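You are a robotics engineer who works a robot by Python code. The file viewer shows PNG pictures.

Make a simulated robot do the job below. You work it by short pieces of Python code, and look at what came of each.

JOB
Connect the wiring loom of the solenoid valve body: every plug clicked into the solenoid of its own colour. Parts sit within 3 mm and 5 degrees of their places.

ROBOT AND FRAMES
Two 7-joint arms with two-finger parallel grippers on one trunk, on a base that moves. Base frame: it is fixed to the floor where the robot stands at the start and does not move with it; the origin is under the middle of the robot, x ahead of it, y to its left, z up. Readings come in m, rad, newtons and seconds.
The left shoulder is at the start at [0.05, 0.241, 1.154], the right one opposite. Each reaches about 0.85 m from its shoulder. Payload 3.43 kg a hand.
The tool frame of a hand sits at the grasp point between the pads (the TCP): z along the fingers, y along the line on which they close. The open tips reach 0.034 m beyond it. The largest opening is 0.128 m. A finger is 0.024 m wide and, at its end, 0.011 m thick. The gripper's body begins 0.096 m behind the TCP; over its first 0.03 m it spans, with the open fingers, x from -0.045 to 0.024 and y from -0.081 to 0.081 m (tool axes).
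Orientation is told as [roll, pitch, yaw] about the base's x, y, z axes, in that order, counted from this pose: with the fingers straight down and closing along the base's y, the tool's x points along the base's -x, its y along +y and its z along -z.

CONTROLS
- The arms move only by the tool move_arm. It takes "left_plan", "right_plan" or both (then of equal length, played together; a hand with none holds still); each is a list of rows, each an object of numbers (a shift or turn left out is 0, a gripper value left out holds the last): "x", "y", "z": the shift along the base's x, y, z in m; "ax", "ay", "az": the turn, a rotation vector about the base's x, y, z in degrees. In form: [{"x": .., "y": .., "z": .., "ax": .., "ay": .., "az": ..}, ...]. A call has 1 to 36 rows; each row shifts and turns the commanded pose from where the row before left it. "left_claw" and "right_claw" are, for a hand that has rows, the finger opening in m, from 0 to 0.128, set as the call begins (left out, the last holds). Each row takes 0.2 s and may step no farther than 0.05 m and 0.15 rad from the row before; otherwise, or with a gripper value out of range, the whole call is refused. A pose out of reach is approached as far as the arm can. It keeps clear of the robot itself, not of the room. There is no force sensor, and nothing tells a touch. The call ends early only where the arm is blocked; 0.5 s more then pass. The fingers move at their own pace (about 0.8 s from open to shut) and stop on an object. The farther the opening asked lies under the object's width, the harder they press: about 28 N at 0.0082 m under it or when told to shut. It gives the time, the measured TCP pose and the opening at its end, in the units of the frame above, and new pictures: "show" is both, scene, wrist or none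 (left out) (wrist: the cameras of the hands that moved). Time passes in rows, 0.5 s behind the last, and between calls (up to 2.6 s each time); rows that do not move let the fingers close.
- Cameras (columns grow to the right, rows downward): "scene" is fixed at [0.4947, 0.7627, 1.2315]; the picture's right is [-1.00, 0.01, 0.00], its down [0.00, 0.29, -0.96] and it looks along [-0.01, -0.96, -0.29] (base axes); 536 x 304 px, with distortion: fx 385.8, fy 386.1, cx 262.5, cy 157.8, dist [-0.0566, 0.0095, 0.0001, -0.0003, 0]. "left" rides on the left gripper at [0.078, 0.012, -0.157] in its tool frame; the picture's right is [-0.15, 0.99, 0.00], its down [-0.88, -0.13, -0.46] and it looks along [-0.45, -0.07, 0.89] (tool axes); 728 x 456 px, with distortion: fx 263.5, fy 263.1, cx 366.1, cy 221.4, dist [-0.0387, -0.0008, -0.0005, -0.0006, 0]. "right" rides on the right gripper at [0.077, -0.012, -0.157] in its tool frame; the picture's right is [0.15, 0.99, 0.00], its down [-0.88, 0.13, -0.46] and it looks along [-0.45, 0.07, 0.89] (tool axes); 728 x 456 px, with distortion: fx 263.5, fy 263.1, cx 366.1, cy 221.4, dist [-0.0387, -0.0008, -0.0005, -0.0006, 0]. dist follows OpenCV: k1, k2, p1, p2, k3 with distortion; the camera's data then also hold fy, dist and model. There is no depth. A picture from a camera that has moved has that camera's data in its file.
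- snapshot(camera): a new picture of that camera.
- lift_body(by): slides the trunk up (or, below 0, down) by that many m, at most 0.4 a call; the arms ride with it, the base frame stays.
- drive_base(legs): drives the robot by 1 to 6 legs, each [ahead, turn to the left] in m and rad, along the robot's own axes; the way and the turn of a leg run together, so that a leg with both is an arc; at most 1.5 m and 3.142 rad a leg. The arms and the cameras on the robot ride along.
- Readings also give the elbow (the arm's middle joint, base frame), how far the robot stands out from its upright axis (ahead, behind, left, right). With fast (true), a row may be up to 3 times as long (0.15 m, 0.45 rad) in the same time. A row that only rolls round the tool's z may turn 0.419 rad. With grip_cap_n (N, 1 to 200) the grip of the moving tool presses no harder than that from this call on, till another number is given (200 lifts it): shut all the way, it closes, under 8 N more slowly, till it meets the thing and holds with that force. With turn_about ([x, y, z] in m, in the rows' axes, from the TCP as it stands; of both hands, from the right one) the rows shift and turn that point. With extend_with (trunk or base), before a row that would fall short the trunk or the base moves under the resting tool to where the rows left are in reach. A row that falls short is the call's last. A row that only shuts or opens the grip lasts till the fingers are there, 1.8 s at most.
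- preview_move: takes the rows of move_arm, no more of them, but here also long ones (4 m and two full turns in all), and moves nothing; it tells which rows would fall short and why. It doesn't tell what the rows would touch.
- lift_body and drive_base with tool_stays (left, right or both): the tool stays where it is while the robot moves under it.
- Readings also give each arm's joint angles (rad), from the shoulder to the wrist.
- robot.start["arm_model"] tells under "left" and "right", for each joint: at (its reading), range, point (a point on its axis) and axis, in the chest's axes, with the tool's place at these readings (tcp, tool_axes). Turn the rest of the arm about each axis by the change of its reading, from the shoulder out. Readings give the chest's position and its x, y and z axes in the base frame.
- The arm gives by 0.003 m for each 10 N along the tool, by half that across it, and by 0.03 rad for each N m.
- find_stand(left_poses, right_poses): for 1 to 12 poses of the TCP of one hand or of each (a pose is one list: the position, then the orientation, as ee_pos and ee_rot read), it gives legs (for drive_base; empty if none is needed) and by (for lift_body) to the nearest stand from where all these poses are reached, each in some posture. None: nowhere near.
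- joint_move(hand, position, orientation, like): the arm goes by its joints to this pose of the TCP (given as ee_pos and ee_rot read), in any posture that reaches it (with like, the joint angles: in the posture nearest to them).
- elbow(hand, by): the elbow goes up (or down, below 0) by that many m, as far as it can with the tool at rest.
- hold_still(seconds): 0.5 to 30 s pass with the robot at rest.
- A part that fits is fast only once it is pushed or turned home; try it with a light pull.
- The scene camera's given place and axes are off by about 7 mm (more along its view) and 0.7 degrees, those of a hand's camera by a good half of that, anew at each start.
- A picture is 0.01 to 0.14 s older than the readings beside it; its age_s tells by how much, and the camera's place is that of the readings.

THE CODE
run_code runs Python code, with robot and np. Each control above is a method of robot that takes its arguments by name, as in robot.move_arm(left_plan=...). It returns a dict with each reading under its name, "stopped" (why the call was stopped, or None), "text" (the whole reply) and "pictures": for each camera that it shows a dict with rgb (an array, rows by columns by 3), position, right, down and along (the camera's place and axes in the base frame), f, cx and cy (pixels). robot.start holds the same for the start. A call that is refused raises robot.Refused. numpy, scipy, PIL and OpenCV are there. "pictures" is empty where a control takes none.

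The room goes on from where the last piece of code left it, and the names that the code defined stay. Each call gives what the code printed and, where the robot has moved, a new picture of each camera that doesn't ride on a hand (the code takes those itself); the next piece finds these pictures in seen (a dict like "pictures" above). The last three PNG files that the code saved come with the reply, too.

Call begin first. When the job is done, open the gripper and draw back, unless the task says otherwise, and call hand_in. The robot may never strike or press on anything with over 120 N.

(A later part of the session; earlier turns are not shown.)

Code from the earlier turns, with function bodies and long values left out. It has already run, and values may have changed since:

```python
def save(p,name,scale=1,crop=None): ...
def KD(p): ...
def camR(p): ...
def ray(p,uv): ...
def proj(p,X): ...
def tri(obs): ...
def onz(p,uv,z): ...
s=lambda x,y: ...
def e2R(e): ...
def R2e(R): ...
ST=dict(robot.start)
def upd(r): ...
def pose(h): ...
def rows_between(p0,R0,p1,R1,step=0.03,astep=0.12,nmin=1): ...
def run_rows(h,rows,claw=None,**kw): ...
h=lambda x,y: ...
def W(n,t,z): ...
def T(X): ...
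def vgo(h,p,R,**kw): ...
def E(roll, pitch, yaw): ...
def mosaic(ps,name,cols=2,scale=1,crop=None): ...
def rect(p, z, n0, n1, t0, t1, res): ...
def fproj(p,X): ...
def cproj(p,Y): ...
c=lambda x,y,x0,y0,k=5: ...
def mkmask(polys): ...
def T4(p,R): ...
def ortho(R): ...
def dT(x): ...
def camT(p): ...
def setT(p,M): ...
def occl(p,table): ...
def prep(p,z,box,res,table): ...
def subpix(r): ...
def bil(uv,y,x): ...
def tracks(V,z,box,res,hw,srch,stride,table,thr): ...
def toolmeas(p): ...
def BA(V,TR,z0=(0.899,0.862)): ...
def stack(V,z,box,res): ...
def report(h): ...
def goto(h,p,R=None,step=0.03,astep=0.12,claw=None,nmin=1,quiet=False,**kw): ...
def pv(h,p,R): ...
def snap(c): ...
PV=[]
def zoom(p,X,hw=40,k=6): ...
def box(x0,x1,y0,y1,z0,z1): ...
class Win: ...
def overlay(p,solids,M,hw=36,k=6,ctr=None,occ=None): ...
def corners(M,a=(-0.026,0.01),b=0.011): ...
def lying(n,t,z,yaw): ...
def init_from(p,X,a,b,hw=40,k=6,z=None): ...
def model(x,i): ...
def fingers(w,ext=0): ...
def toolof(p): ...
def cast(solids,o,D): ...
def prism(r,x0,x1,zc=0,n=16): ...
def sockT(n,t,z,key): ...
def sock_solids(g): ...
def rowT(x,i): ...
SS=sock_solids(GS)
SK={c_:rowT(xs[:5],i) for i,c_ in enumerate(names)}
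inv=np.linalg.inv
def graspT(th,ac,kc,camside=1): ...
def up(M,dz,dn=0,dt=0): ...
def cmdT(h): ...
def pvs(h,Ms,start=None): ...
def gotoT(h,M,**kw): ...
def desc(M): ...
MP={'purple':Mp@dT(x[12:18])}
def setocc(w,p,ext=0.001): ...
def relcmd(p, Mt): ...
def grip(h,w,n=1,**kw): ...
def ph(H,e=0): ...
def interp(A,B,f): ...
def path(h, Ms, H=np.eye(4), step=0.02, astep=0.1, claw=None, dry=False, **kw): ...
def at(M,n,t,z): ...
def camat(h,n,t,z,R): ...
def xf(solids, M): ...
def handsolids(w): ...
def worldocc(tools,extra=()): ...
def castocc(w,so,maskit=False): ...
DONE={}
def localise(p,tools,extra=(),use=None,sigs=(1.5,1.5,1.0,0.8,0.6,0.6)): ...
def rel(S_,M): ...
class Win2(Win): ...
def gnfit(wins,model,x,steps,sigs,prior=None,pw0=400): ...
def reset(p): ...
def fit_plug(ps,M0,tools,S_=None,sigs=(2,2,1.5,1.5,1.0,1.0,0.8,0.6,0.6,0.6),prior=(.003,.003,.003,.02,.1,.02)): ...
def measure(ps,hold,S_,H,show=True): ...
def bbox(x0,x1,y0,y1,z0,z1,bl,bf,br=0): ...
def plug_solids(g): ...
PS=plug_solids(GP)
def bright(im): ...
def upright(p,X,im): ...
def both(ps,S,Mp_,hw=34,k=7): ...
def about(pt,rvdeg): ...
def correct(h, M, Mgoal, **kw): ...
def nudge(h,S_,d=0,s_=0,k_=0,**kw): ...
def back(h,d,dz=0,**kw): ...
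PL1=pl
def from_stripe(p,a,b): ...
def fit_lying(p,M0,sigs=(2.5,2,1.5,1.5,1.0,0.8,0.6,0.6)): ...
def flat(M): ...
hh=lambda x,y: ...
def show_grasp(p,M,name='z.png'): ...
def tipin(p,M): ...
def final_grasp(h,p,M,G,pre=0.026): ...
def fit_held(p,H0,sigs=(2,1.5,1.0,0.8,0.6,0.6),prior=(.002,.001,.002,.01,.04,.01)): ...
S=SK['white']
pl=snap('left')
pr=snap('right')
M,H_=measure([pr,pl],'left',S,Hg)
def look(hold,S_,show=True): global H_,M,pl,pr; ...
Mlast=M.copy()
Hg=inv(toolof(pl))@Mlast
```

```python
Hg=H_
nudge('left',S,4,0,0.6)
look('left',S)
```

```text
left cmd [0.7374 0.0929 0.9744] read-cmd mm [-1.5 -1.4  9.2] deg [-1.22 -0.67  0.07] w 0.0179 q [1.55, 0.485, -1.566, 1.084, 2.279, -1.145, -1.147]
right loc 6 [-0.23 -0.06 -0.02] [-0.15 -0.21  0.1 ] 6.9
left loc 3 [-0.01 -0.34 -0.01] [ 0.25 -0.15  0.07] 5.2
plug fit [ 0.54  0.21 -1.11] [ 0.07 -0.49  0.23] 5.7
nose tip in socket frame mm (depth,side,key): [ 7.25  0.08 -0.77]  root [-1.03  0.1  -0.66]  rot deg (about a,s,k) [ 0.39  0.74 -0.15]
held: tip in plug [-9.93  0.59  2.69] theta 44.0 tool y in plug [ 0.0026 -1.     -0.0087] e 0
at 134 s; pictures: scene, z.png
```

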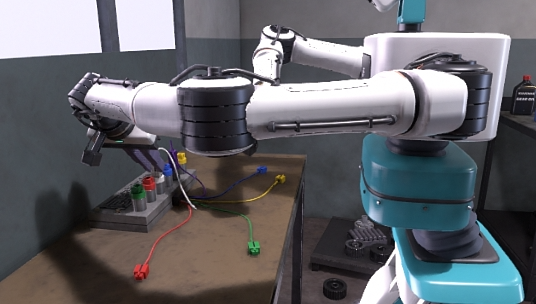

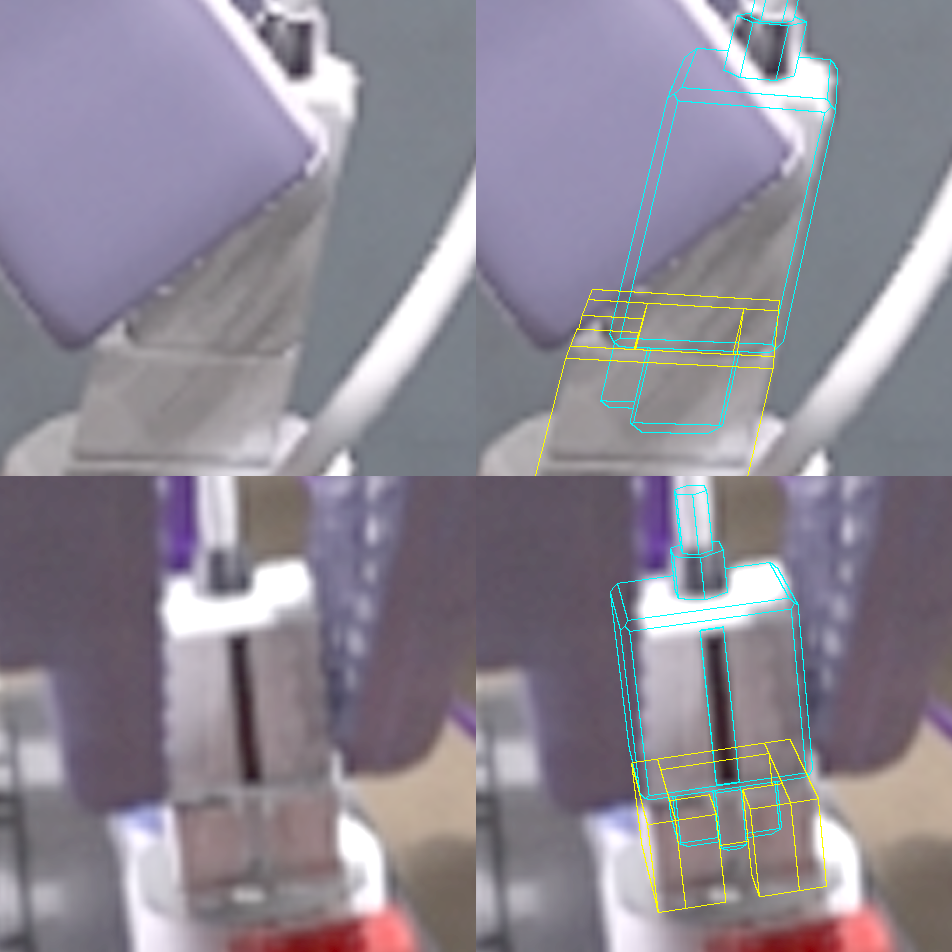

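```python
pr_prev=pr
nudge('left',S,3,0,0.3)
look('left',S)
mosaic([upright(q,S[:3,3],bright(zoom(q,S[:3,3]+[0,0,0.008],40,8))) for q in(pr_prev,pr)],'z2.png',2)
```

```text
left cmd [0.7374 0.0932 0.9714] read-cmd mm [-1.4 -1.5 12. ] deg [-1.57 -0.7   0.11] w 0.0179 q [1.545, 0.483, -1.56, 1.077, 2.283, -1.147, -1.154]
right loc 6 [-0.67  0.17 -1.33] [-0.12 -0.12  0.11] 6.7
left loc 3 [-0.35 -0.37 -0.37] [0.18 0.   0.15] 5.2
plug fit [ 0.27  0.25 -0.66] [ 0.76 -0.58  0.22] 6.0
nose tip in socket frame mm (depth,side,key): [ 7.18  0.21 -0.18]  root [-1.1   0.24 -0.05]  rot deg (about a,s,k) [ 1.23  0.86 -0.24]
held: tip in plug [-9.66  0.57  2.25] theta 43.9 tool y in plug [ 0.0029 -1.      0.0034] e 0
at 135 s; pictures: scene, z.png, z2.png
```

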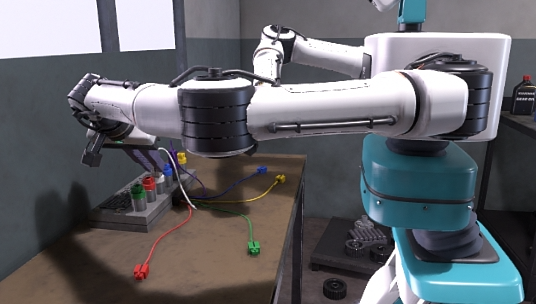

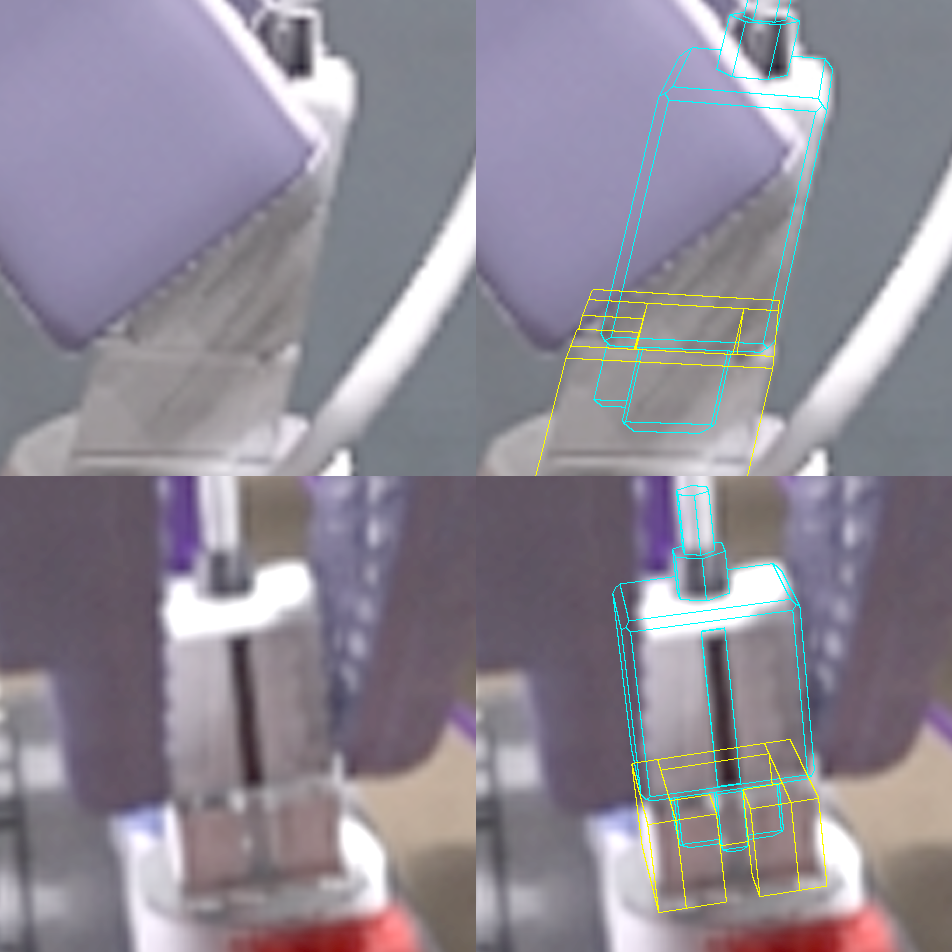

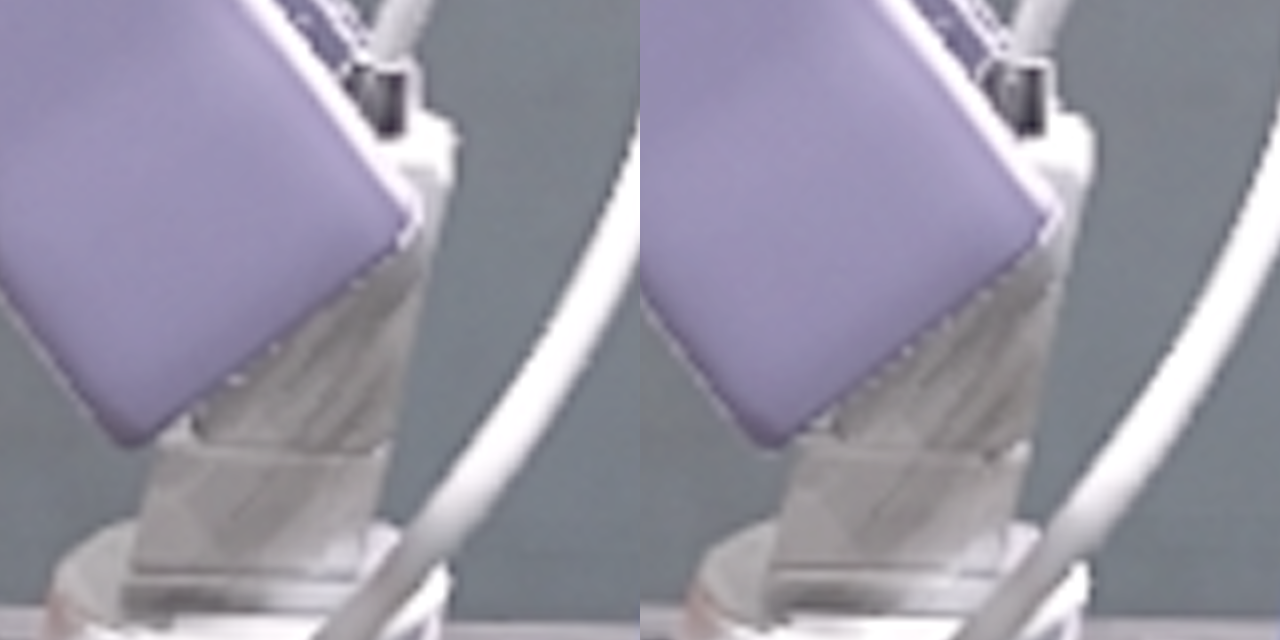

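```python
def seat_depth(p,c_,tools=()):
    S_=SK[c_];w=Win2(p,corners(S_,(-0.03,0.022),0.012),pad=6,ss=3)
    castocc(w,worldocc(list(tools)+[(toolof(p),p['w'])]))
    def model(x,i):
        Ms=S_@dT(np.r_[x[:3],0,0,0]);Mq=Ms@dT(x[3:9]);return PS+xf(SS,inv(Mq)@Ms),Mq
    x,e=gnfit([w],model,np.r_[0,0,0,-0.0006,np.zeros(5)],[.0003]*6+[.025]*3,(1.5,1,1,.8,.6,.6,.6,.6),prior=[.001]*3+[.003,.0002,.0002,.005,.02,.02])
    print(c_,'socket shift',np.round(x[:3]*1000,2),'root',np.round(x[3:6]*1000,2),'deg',np.degrees(x[6:]).round(1),round(e,1));return x
nudge('left',S,-12,0.4,-1.6,step=0.002)
look('left',S,False)
nudge('left',S,-3.5,0,0)
look('left',S)
seat_depth(pr,'purple');seat_depth(pr,'white',[(toolof(pl),pl['w'])])
```

```text
left cmd [0.737  0.0916 0.9834] read-cmd mm [-0.9 -0.4  0.4] deg [-0.71 -0.47  0.03] w 0.0179 q [1.536, 0.482, -1.562, 1.086, 2.262, -1.14, -1.143]
right loc 6 [-1.53  0.14 -0.42] [-0.1  -0.04  0.11] 6.7
left loc 3 [-0.3   0.   -0.32] [ 0.22 -0.16  0.1 ] 5.0
plug fit [ 0.05  0.   -0.41] [-0.15 -0.78 -0.1 ] 5.8
nose tip in socket frame mm (depth,side,key): [ 7.56 -0.   -0.35]  root [-0.73  0.03 -0.38]  rot deg (about a,s,k) [ 0.2  -0.18 -0.25]
held: tip in plug [-9.44  0.73  2.03] theta 43.7 tool y in plug [ 0.0084 -0.9999 -0.0126] e 0
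left cmd [0.737  0.0916 0.9869] read-cmd mm [ 0.2 -1.2 -4. ] deg [-0.36 -0.35  0.08] w 0.0179 q [1.539, 0.478, -1.564, 1.082, 2.257, -1.145, -1.136]
right loc 6 [-1.53  0.16 -0.47] [-0.09 -0.11  0.09] 6.8
left loc 3 [ 0.5  -0.26 -0.83] [ 0.11 -0.04  0.02] 5.0
plug fit [-0.12  0.04 -0.28] [-0.21 -0.11  0.11] 5.8
nose tip in socket frame mm (depth,side,key): [ 7.55 -0.06 -0.26]  root [-0.73 -0.06 -0.26]  rot deg (about a,s,k) [0.09 0.02 0.05]
held: tip in plug [-9.29  0.73  1.79] theta 44.3 tool y in plug [ 0.0047 -0.9999 -0.0135] e 0
purple socket shift [-0.31 -1.27 -0.59] root [-0.67  0.   -0.07] deg [-0.  -1.5 -0.2] 4.8
white socket shift [ 0.28 -0.31 -0.05] root [-1.09  0.01  0.08] deg [ 0.  -1.4 -0.8] 4.5
at 138 s; pictures: scene, z.png
```

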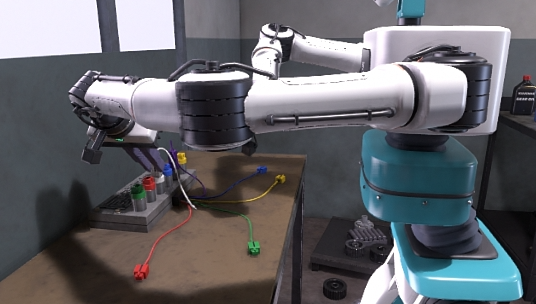

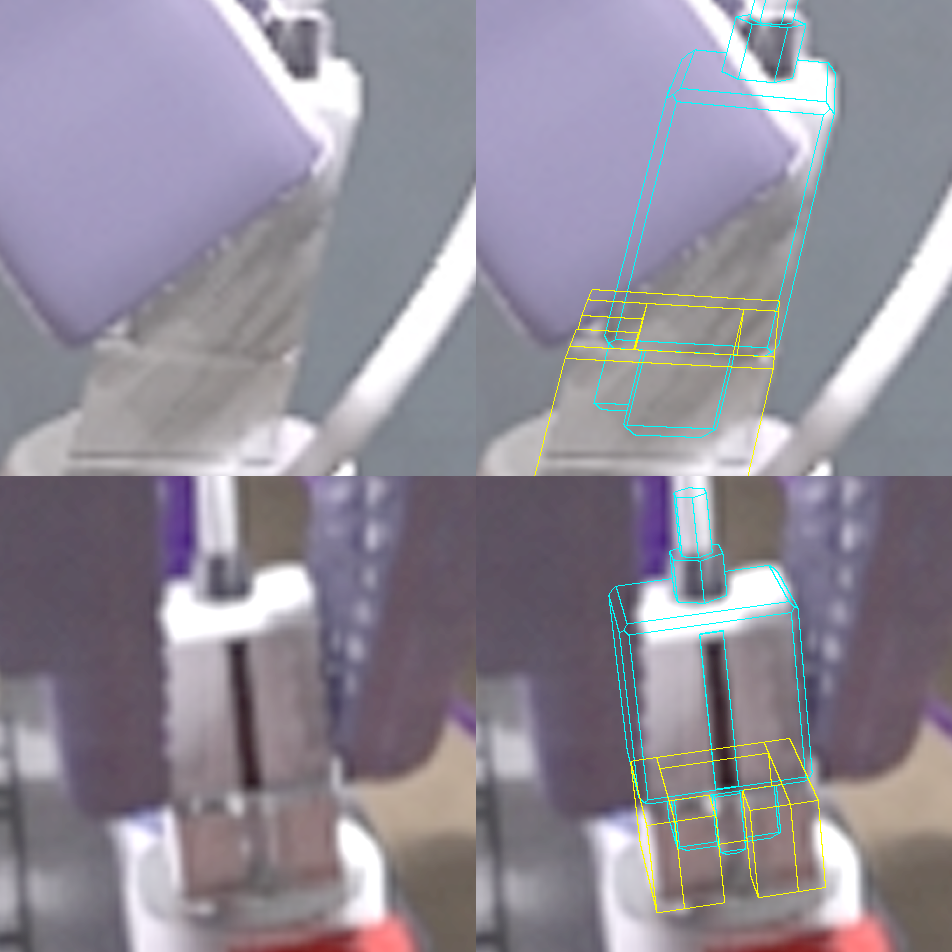

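```python
nudge('left',S,3.5,0,0,step=0.002)
grip('left',0.034,4)
back('left',0.02,step=0.007);back('left',0.07,step=0.02)
DONE['white']=SK['white'].copy()
pl=snap('left');pr=snap('right');save(pr,'r.png',2)
localise(pr,[(toolof(pl),pl['w']),(toolof(pr),pr['w'])])
seat_depth(pr,'purple');seat_depth(pr,'white')
mosaic([upright(pr,SK[c_][:3,3],bright(zoom(pr,SK[c_][:3,3]+[0,0,0.008],40,8))) for c_ in('white','purple')],'z2.png',2)
print(ST['chest position'])
```

```text
left cmd [0.737  0.0916 0.9834] read-cmd mm [ 0.1 -1.1 -0.6] deg [-0.54 -0.47  0.09] w 0.0179 q [1.536, 0.478, -1.56, 1.08, 2.257, -1.145, -1.14]
left width 0.0343
left cmd [0.7372 0.1058 0.9975] read-cmd mm [-1.6 -0.1 -2.2] deg [-0.02 -0.39  0.06] w 0.0343 q [1.555, 0.51, -1.548, 1.094, 2.253, -1.18, -1.133]
left cmd [0.7382 0.1555 1.0468] read-cmd mm [-0.8 -0.9 -0.8] deg [ 0.09 -0.39 -0.05] w 0.0343 q [1.62, 0.583, -1.494, 1.061, 2.267, -1.326, -1.147]
right loc 6 [-1.66  0.13 -0.42] [-0.15 -0.36  0.18] 6.8
purple socket shift [ 0.29  0.1  -0.1 ] root [-0.86  0.11 -0.12] deg [-0.1 -0.6 -0.8] 4.8
white socket shift [ 0.16 -0.09 -0.04] root [-0.9   0.02  0.29] deg [ 0.2 -0.7  0.3] 4.3
[0.1516, 0.0197, 1.164]
at 143 s; pictures: scene, r.png, z2.png
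```

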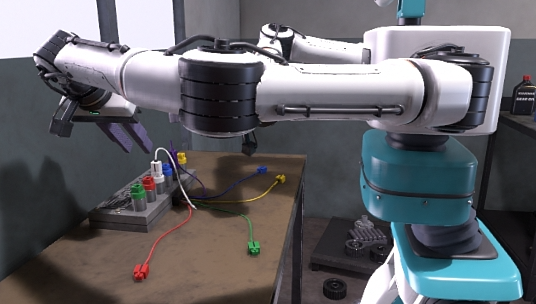

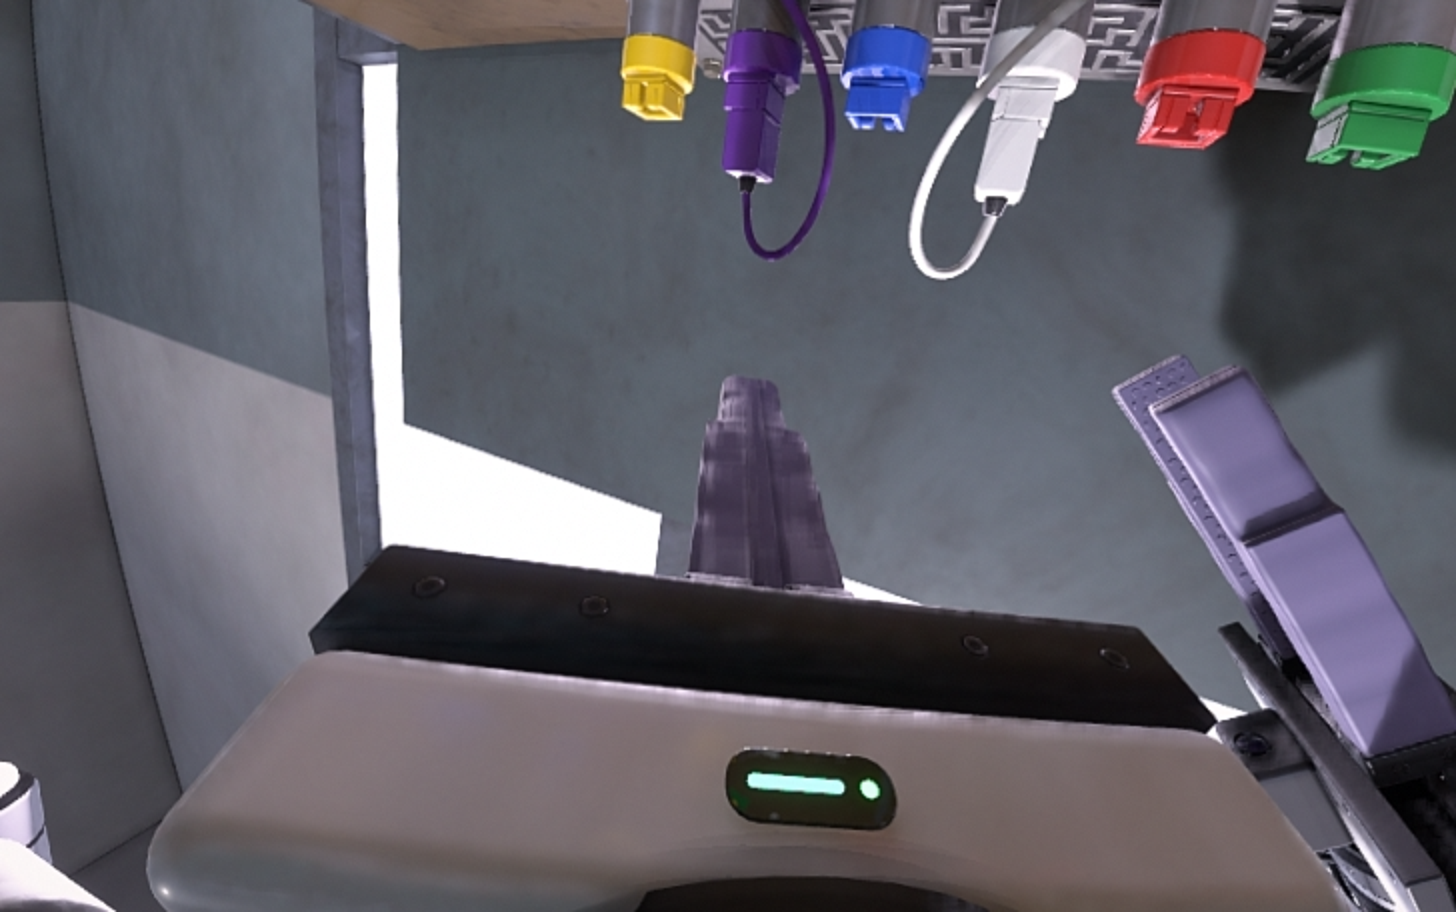

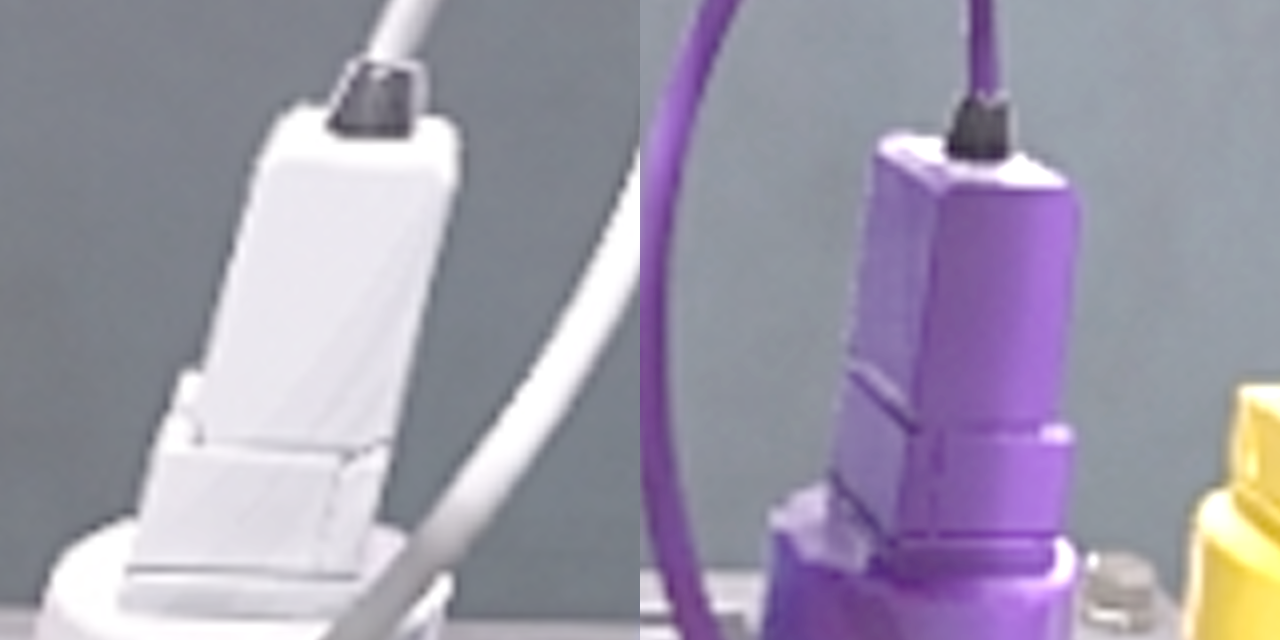

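```python
def pitched(n,t,z,yaw,beta): return lying(n,t,z,np.radians(yaw))@dT([0,0,0,0,np.radians(beta),0])
GN=graspT(0,0.0135,-0.004)          # giver: holds the nose from the key side
GR=graspT(110,-0.0065,0.0025,-1)    # receiver: holds the body from behind
path('left',[T4(W(0.66,0.26,1.10),E(0,-30,-45))],step=0.03)
back('right',0.04,0.02)
path('right',[T4(W(0.62,-0.12,1.10),E(0,-40,10)),T4(W(0.57,-0.2,1.02),E(0,0,40))],claw=0.04,step=0.03)
Mb=flat(MP['blue']);HO=pitched(0.57,-0.07,0.98,-110,70);print(desc(HO))
print(pvs('right',[up(Mb@GN,0.03),Mb@GN,up(Mb@GN,0.05),HO@GN]))
S=SK['blue']
print(pvs('left',[up(HO@GR,0.06),HO@GR,up(S,0.07,-0.08)@GR,up(S,0.03)@GR,up(S,-0.01)@GR]))
pr=snap('right');save(pr,'r.png',2)
```

```text
left cmd [0.66 0.26 1.1 ] read-cmd mm [-0.3  1.2  0.4] deg [-0.14 -0.21  0.11] w 0.0343 q [2.023, 1.014, -1.67, 1.801, 1.855, -1.264, 0.024]
right cmd [0.6544 0.023  1.0938] read-cmd mm [-0.6 -0.6 -3.3] deg [-0.36 -0.07 -0.01] w 0.0 q [2.0, -0.108, -1.976, 1.843, 0.848, -2.007, 2.257]
right cmd [ 0.57 -0.2   1.02] read-cmd mm [ 0.5 -0.4 -2.1] deg [-0.29 -0.1   0.51] w 0.0403 q [2.068, 0.923, -1.868, 1.901, 1.88, -1.58, 0.227]
pos [ 0.57 -0.07  0.98] a [-0.117 -0.321 -0.94 ] k [-0.321 -0.883  0.342]
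(5, 'every row is in reach')
(7, 'every row is in reach')
at 151 s; pictures: scene, r.png
```

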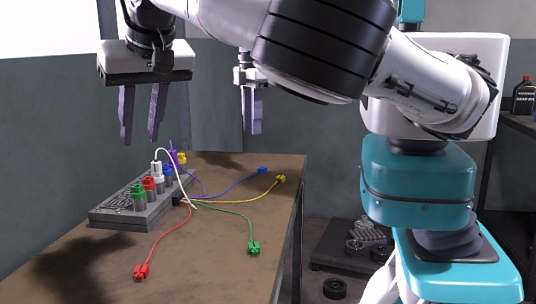

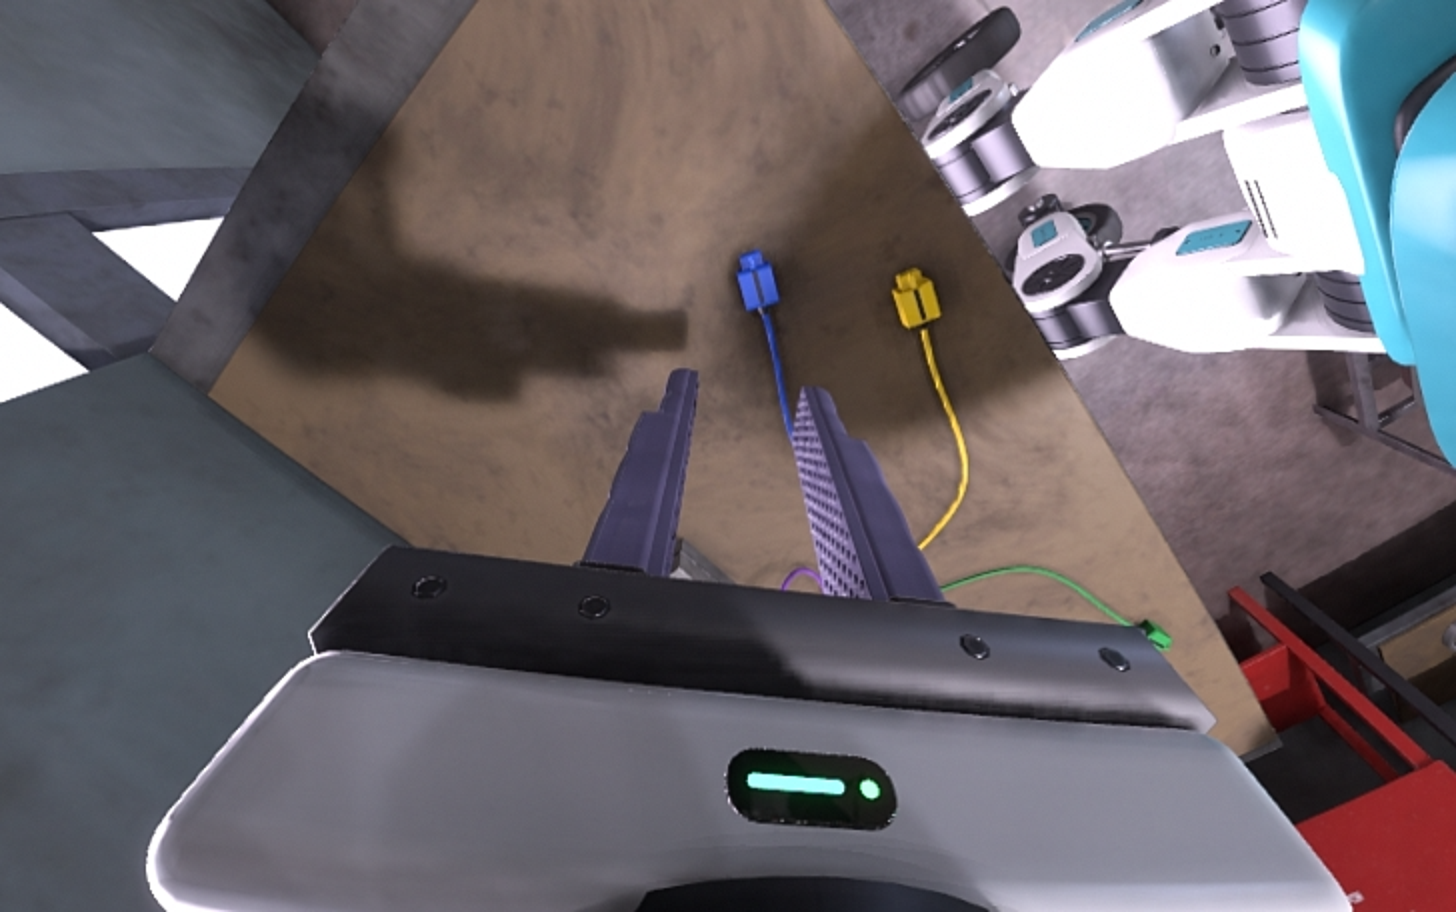

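```python
pl=snap('left')
ims=[]
for p,w_ in ((PV[0],0.1279),(pr,pr['w']),(PL1,0.128),(pl,pl['w'])):
    Mt=toolof(p)
    for sg in(-1,1):
        c_=(Mt@[0.002,sg*(w_/2+0.003),0.034,1])[:3]
        z0=zoom(p,c_,22,8);ov=overlay(p,fingers(w_),Mt,hw=22,k=8,ctr=c_);m=(ov!=z0).any(2);z1=bright(z0);z1[m]=ov[m];ims.append(z1)
mosaic(ims,'z.png',4)
```

```text
at 151 s; pictures: z.png
```

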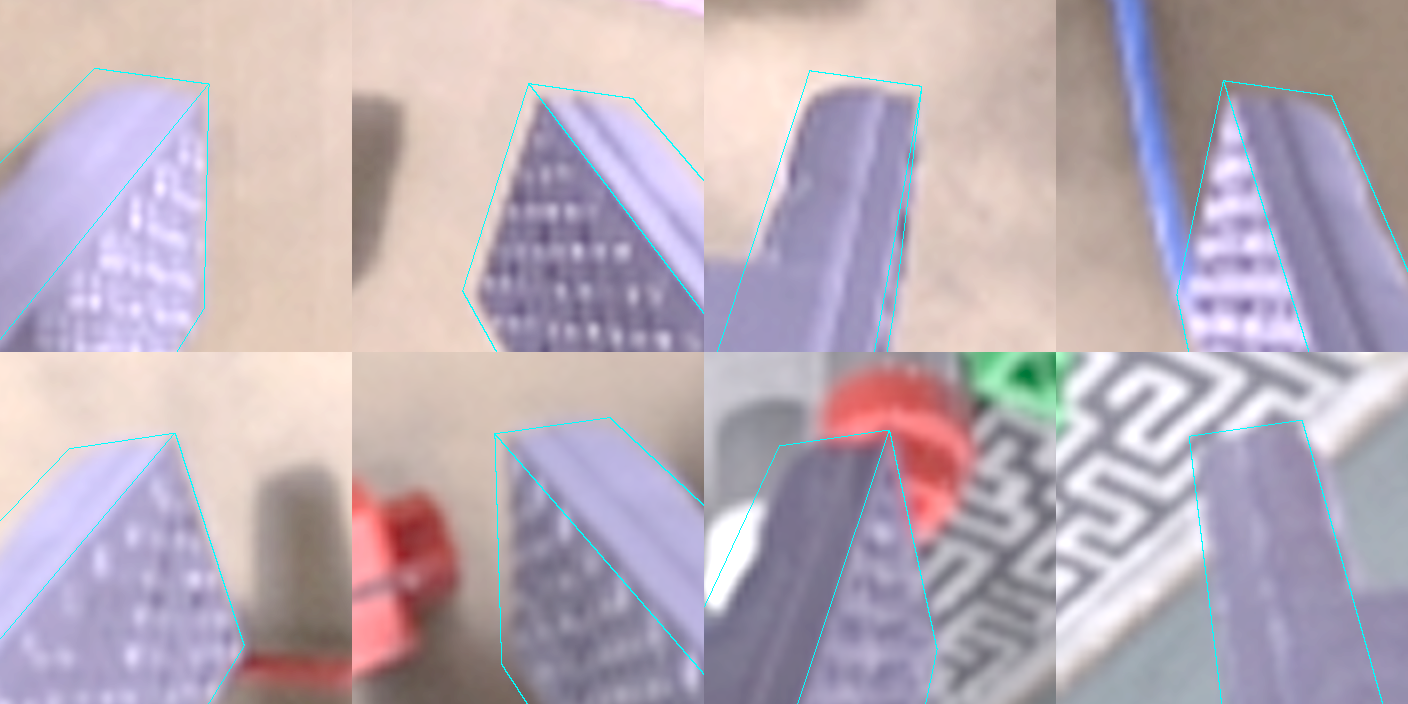

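```python
GN=graspT(0,0.014,-0.0045)
Mb=flat(fit_lying(pr,Mb))
path('right',[up(Mb@GN,0.06),up(Mb@GN,0.018)],claw=0.032,step=0.02)
p=snap('right');M=fit_lying(p,Mb);print(tipin(p,M)*1000)
gotoT('right',relcmd(p,M@GN),step=0.006)
p=snap('right');M=fit_lying(p,M);print(tipin(p,M)*1000);show_grasp(p,M)
```

```text
lying fit [ 1.93 -0.05  1.03] -1.94 6.2 pos [ 0.5429 -0.2246  0.8721] a [-0.431 -0.903  0.   ] k [0. 0. 1.]
right cmd [ 0.5369 -0.2372  0.9186] read-cmd mm [ 0.2 -1.5 -1.7] deg [0.08 0.03 0.3 ] w 0.0324 q [1.88, 1.117, -1.95, 2.079, 1.639, -1.419, -0.199]
lying fit [ 1.63 -0.46  0.57] 0.07 5.5 pos [ 0.5418 -0.2259  0.8716] a [-0.429 -0.903  0.   ] k [0. 0. 1.]
[13.7923  1.4777 11.0525]
right cmd [ 0.5354 -0.2367  0.903 ] read-cmd mm [-1.4  1.  -0. ] deg [ 0.19 -0.28  0.18] w 0.0324 q [1.885, 1.11, -2.002, 2.087, 1.618, -1.372, -0.187]
lying fit [-0.7  -1.56  0.49] 0.25 5.4 pos [ 0.5407 -0.2245  0.8721] a [-0.426 -0.905  0.   ] k [0. 0. 1.]
[12.9887 -1.3876 -3.6401]
at 154 s; pictures: scene, z.png
```

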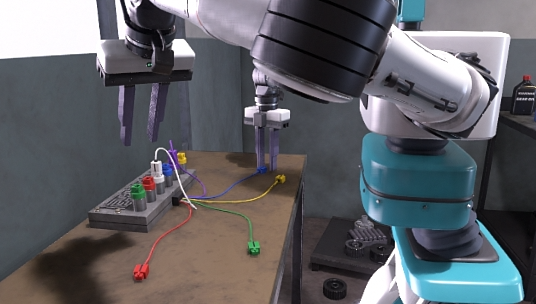

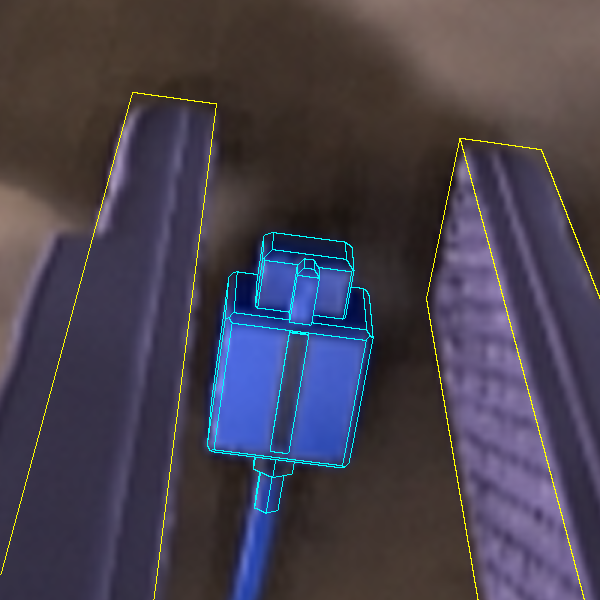

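```python
nudge('right',M,1.2,1.3,-0.8,step=0.002)
grip('right',0.023,2)
p=snap('right');M=fit_lying(p,M,sigs=(1.5,1,.8,.6,.6));print(tipin(p,M)*1000);show_grasp(p,M,'z2.png')
Hgiv=inv(toolof(p))@M
if tipin(p,M)[0]>0.013:
    grip('right',0.016,2);grip('right',0.0,5)
    p=snap('right');show_grasp(p,toolof(p)@Hgiv)
```

```text
right cmd [ 0.5361 -0.2384  0.9022] read-cmd mm [-0.4 -0.5 -1.7] deg [ 0.08 -0.23  0.23] w 0.0324 q [1.881, 1.112, -2.002, 2.08, 1.616, -1.37, -0.194]
right width 0.0233
lying fit [ 0.89  1.64 -0.69] 0.13 4.9 pos [ 0.5418 -0.2261  0.8714] a [-0.423 -0.906  0.   ] k [0. 0. 1.]
[14.1442  0.5792 -5.1815]
right width 0.0159
right width 0.0109
at 158 s; pictures: scene, z2.png, z.png
```

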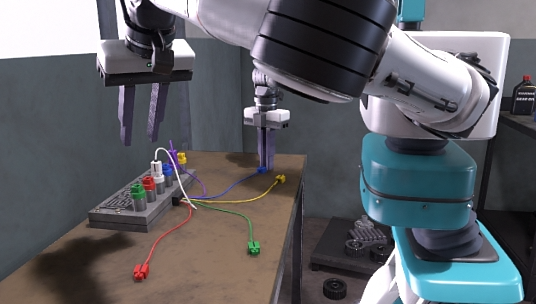

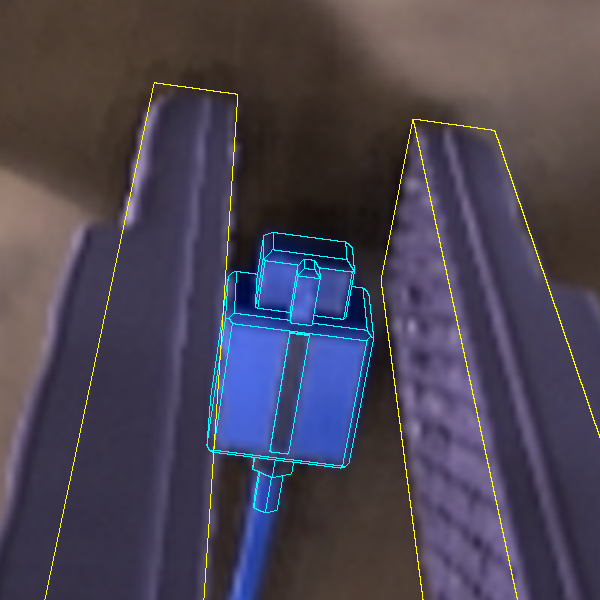

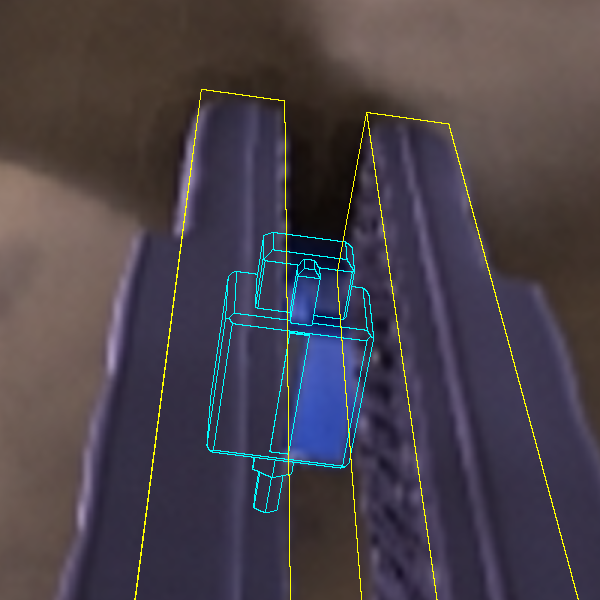

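```python
cur=cmdT('right')@Hgiv
path('right',[up(cur,0.03,0.008,0.018),at(interp(cur,HO,0.4),0.56,-0.15,0.94),HO],Hgiv,step=0.015)
pr=snap('right')
app=lambda M,da,dk:M@dT([da,0,dk,0,0,0])
HOm=toolof(pr)@Hgiv
path('left',[up(app(HOm,-0.07,0.02)@GR,0.04,0,0.06),app(HOm,-0.07,0.02)@GR],claw=0.045,step=0.03)
pl=snap('left');pr=snap('right');save(pl,'l.png',2);save(pr,'r.png',2)
```

```text
right cmd [ 0.5596 -0.1002  0.9765] read-cmd mm [-0.1  0.4 -0.1] deg [-0.05 -0.18 -0.18] w 0.0109 q [1.372, 1.407, -1.721, 2.15, 2.676, -0.426, -1.464]
left cmd [ 0.5796 -0.0449  1.0844] read-cmd mm [-1.4 -1.  -0.5] deg [-0.32 -0.08 -0.03] w 0.0448 q [1.759, 0.3, -1.492, 1.436, 2.227, -1.218, -0.82]
at 165 s; pictures: scene, l.png, r.png
```

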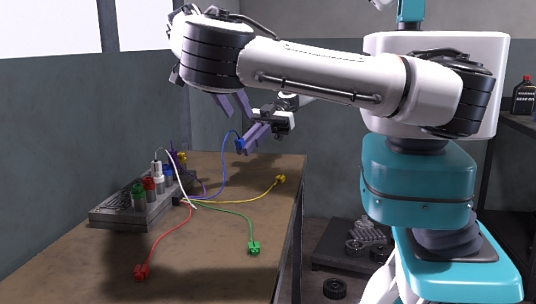

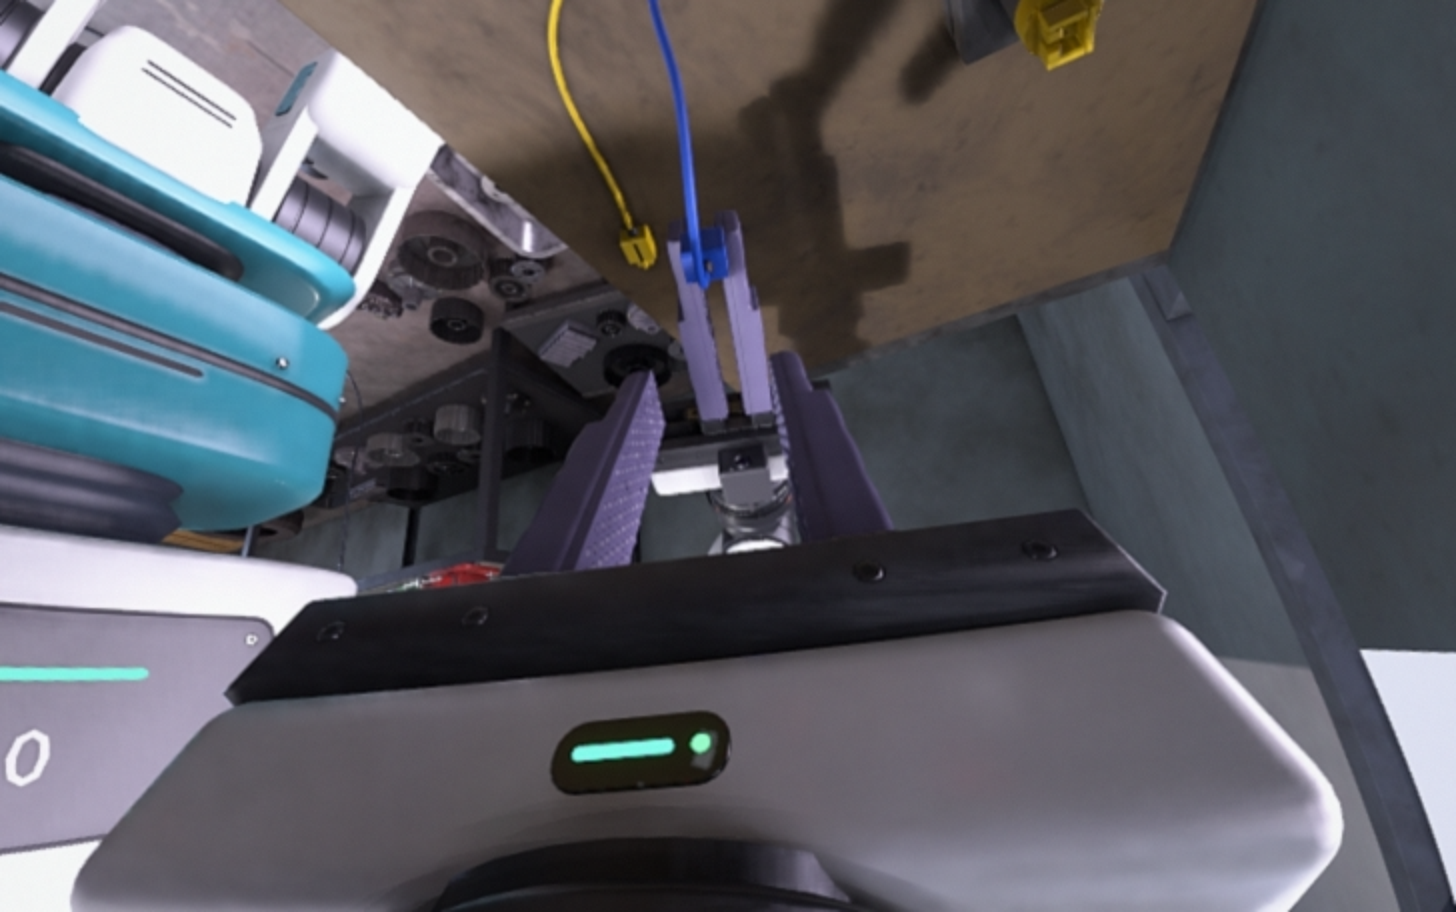

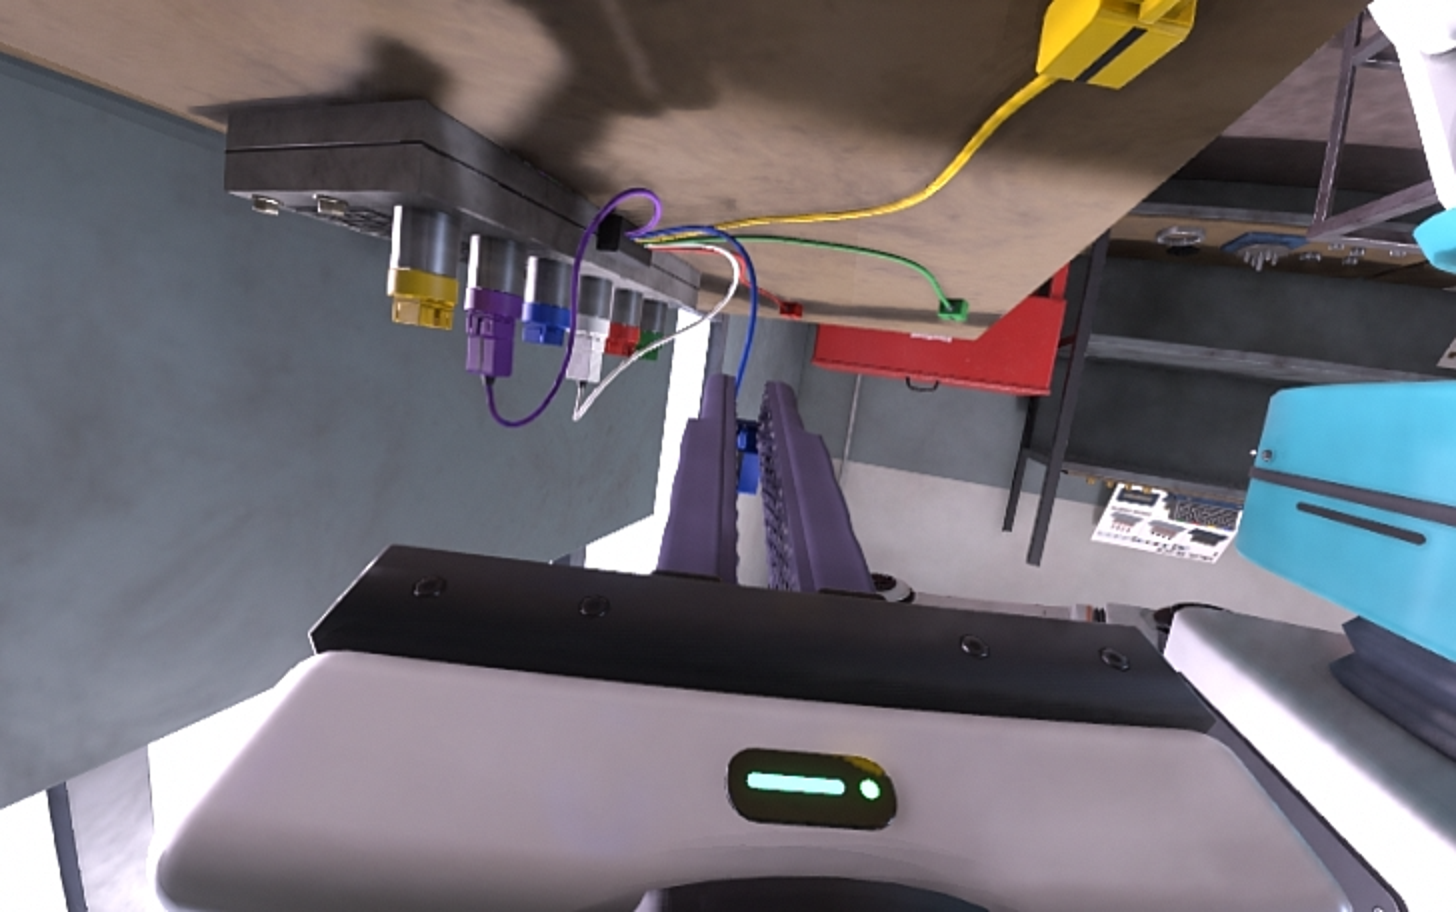

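```python
HOm=toolof(pr)@Hgiv
path('left',[relcmd(pl,app(HOm,-0.025,0.008)@GR)],claw=0.04,step=0.012)
def ho_view(recv,giv):
    global pl,pr
    pl=snap('left');pr=snap('right');P_={'left':pl,'right':pr};p=P_[recv];q=P_[giv]
    M0=toolof(q)@Hgiv;FG=xf([box(-0.012,0.012,q['w']/2,q['w']/2+0.0105,-0.002,0.034),box(-0.012,0.012,-q['w']/2-0.0105,-q['w']/2,-0.002,0.034)],inv(Hgiv))
    w=Win2(p,corners(M0,(-0.03,0.026),0.018),pad=8,ss=2);castocc(w,worldocc([(toolof(p),p['w'])]))
    x,e=gnfit([w],lambda x,i:(PS+FG,M0@dT(x)),np.zeros(6),[.0004]*3+[.03]*3,(2.5,2,1.5,1,.8,.6,.6),prior=[.002]*3+[.01]*3)
    M_=M0@dT(x);print(np.round(x[:3]*1000,2),np.degrees(x[3:]).round(1),e,'tip in plug',tipin(p,M_)*1000)
    c_=M_[:3,3];z0=zoom(p,c_,45,7);ov=overlay(p,PS+FG,M_,hw=45,k=7,ctr=c_,occ=[(fingers(p['w']),toolof(p),(255,255,0))]);m=(ov!=z0).any(2);z1=bright(z0);z2=z1.copy();z2[m]=ov[m]
    mosaic([z1,z2],'z.png',2);return p,M_
p,M=ho_view('left','right')
```

```text
left cmd [ 0.5808 -0.0484  1.0381] read-cmd mm [-1.  -1.  -1.9] deg [-0.4   0.05 -0.06] w 0.04 q [1.67, 0.302, -1.52, 1.464, 2.159, -1.155, -0.843]
[-3.48  0.33 -1.55] [-1.2 -0.7  0.7] 7.347723484039307 tip in plug [-26.1001   0.3407  12.4885]
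at 166 s; pictures: scene, z.png
```

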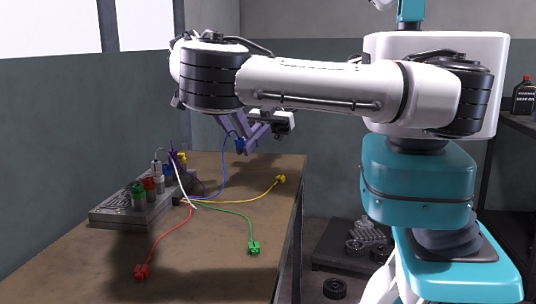

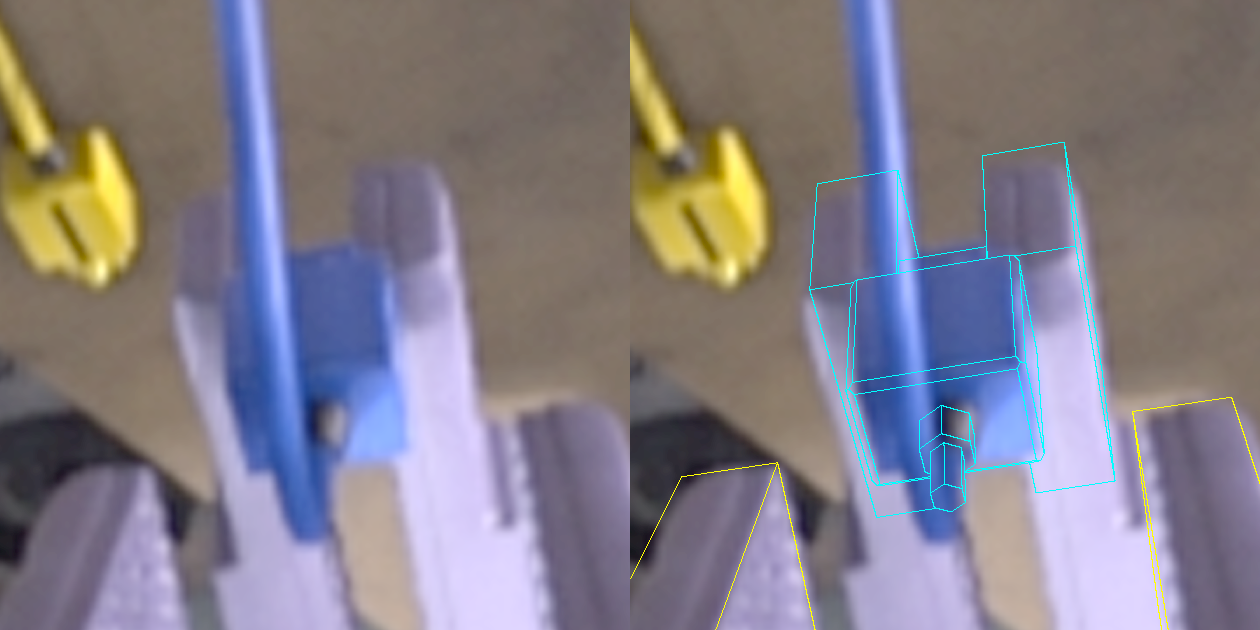

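```python
nudge('left',M,21.5,-0.3,-6.3,step=0.005)
p,M=ho_view('left','right')
print('kinematic',tipin(p,toolof(pr)@Hgiv)*1000)
save(pr,'r.png',5,(290,150,470,310))
```

```text
left cmd [ 0.5802 -0.0499  1.0158] read-cmd mm [-1.  -1.6 -1.6] deg [-0.4   0.05  0.05] w 0.04 q [1.63, 0.302, -1.552, 1.478, 2.131, -1.108, -0.859]
[-3.85  0.83 -2.12] [-2.3 -0.2  0.9] 6.181084632873535 tip in plug [-5.0357  0.1046  7.4303]
kinematic [-8.9166  1.156   5.286 ]
at 167 s; pictures: scene, z.png, r.png
```

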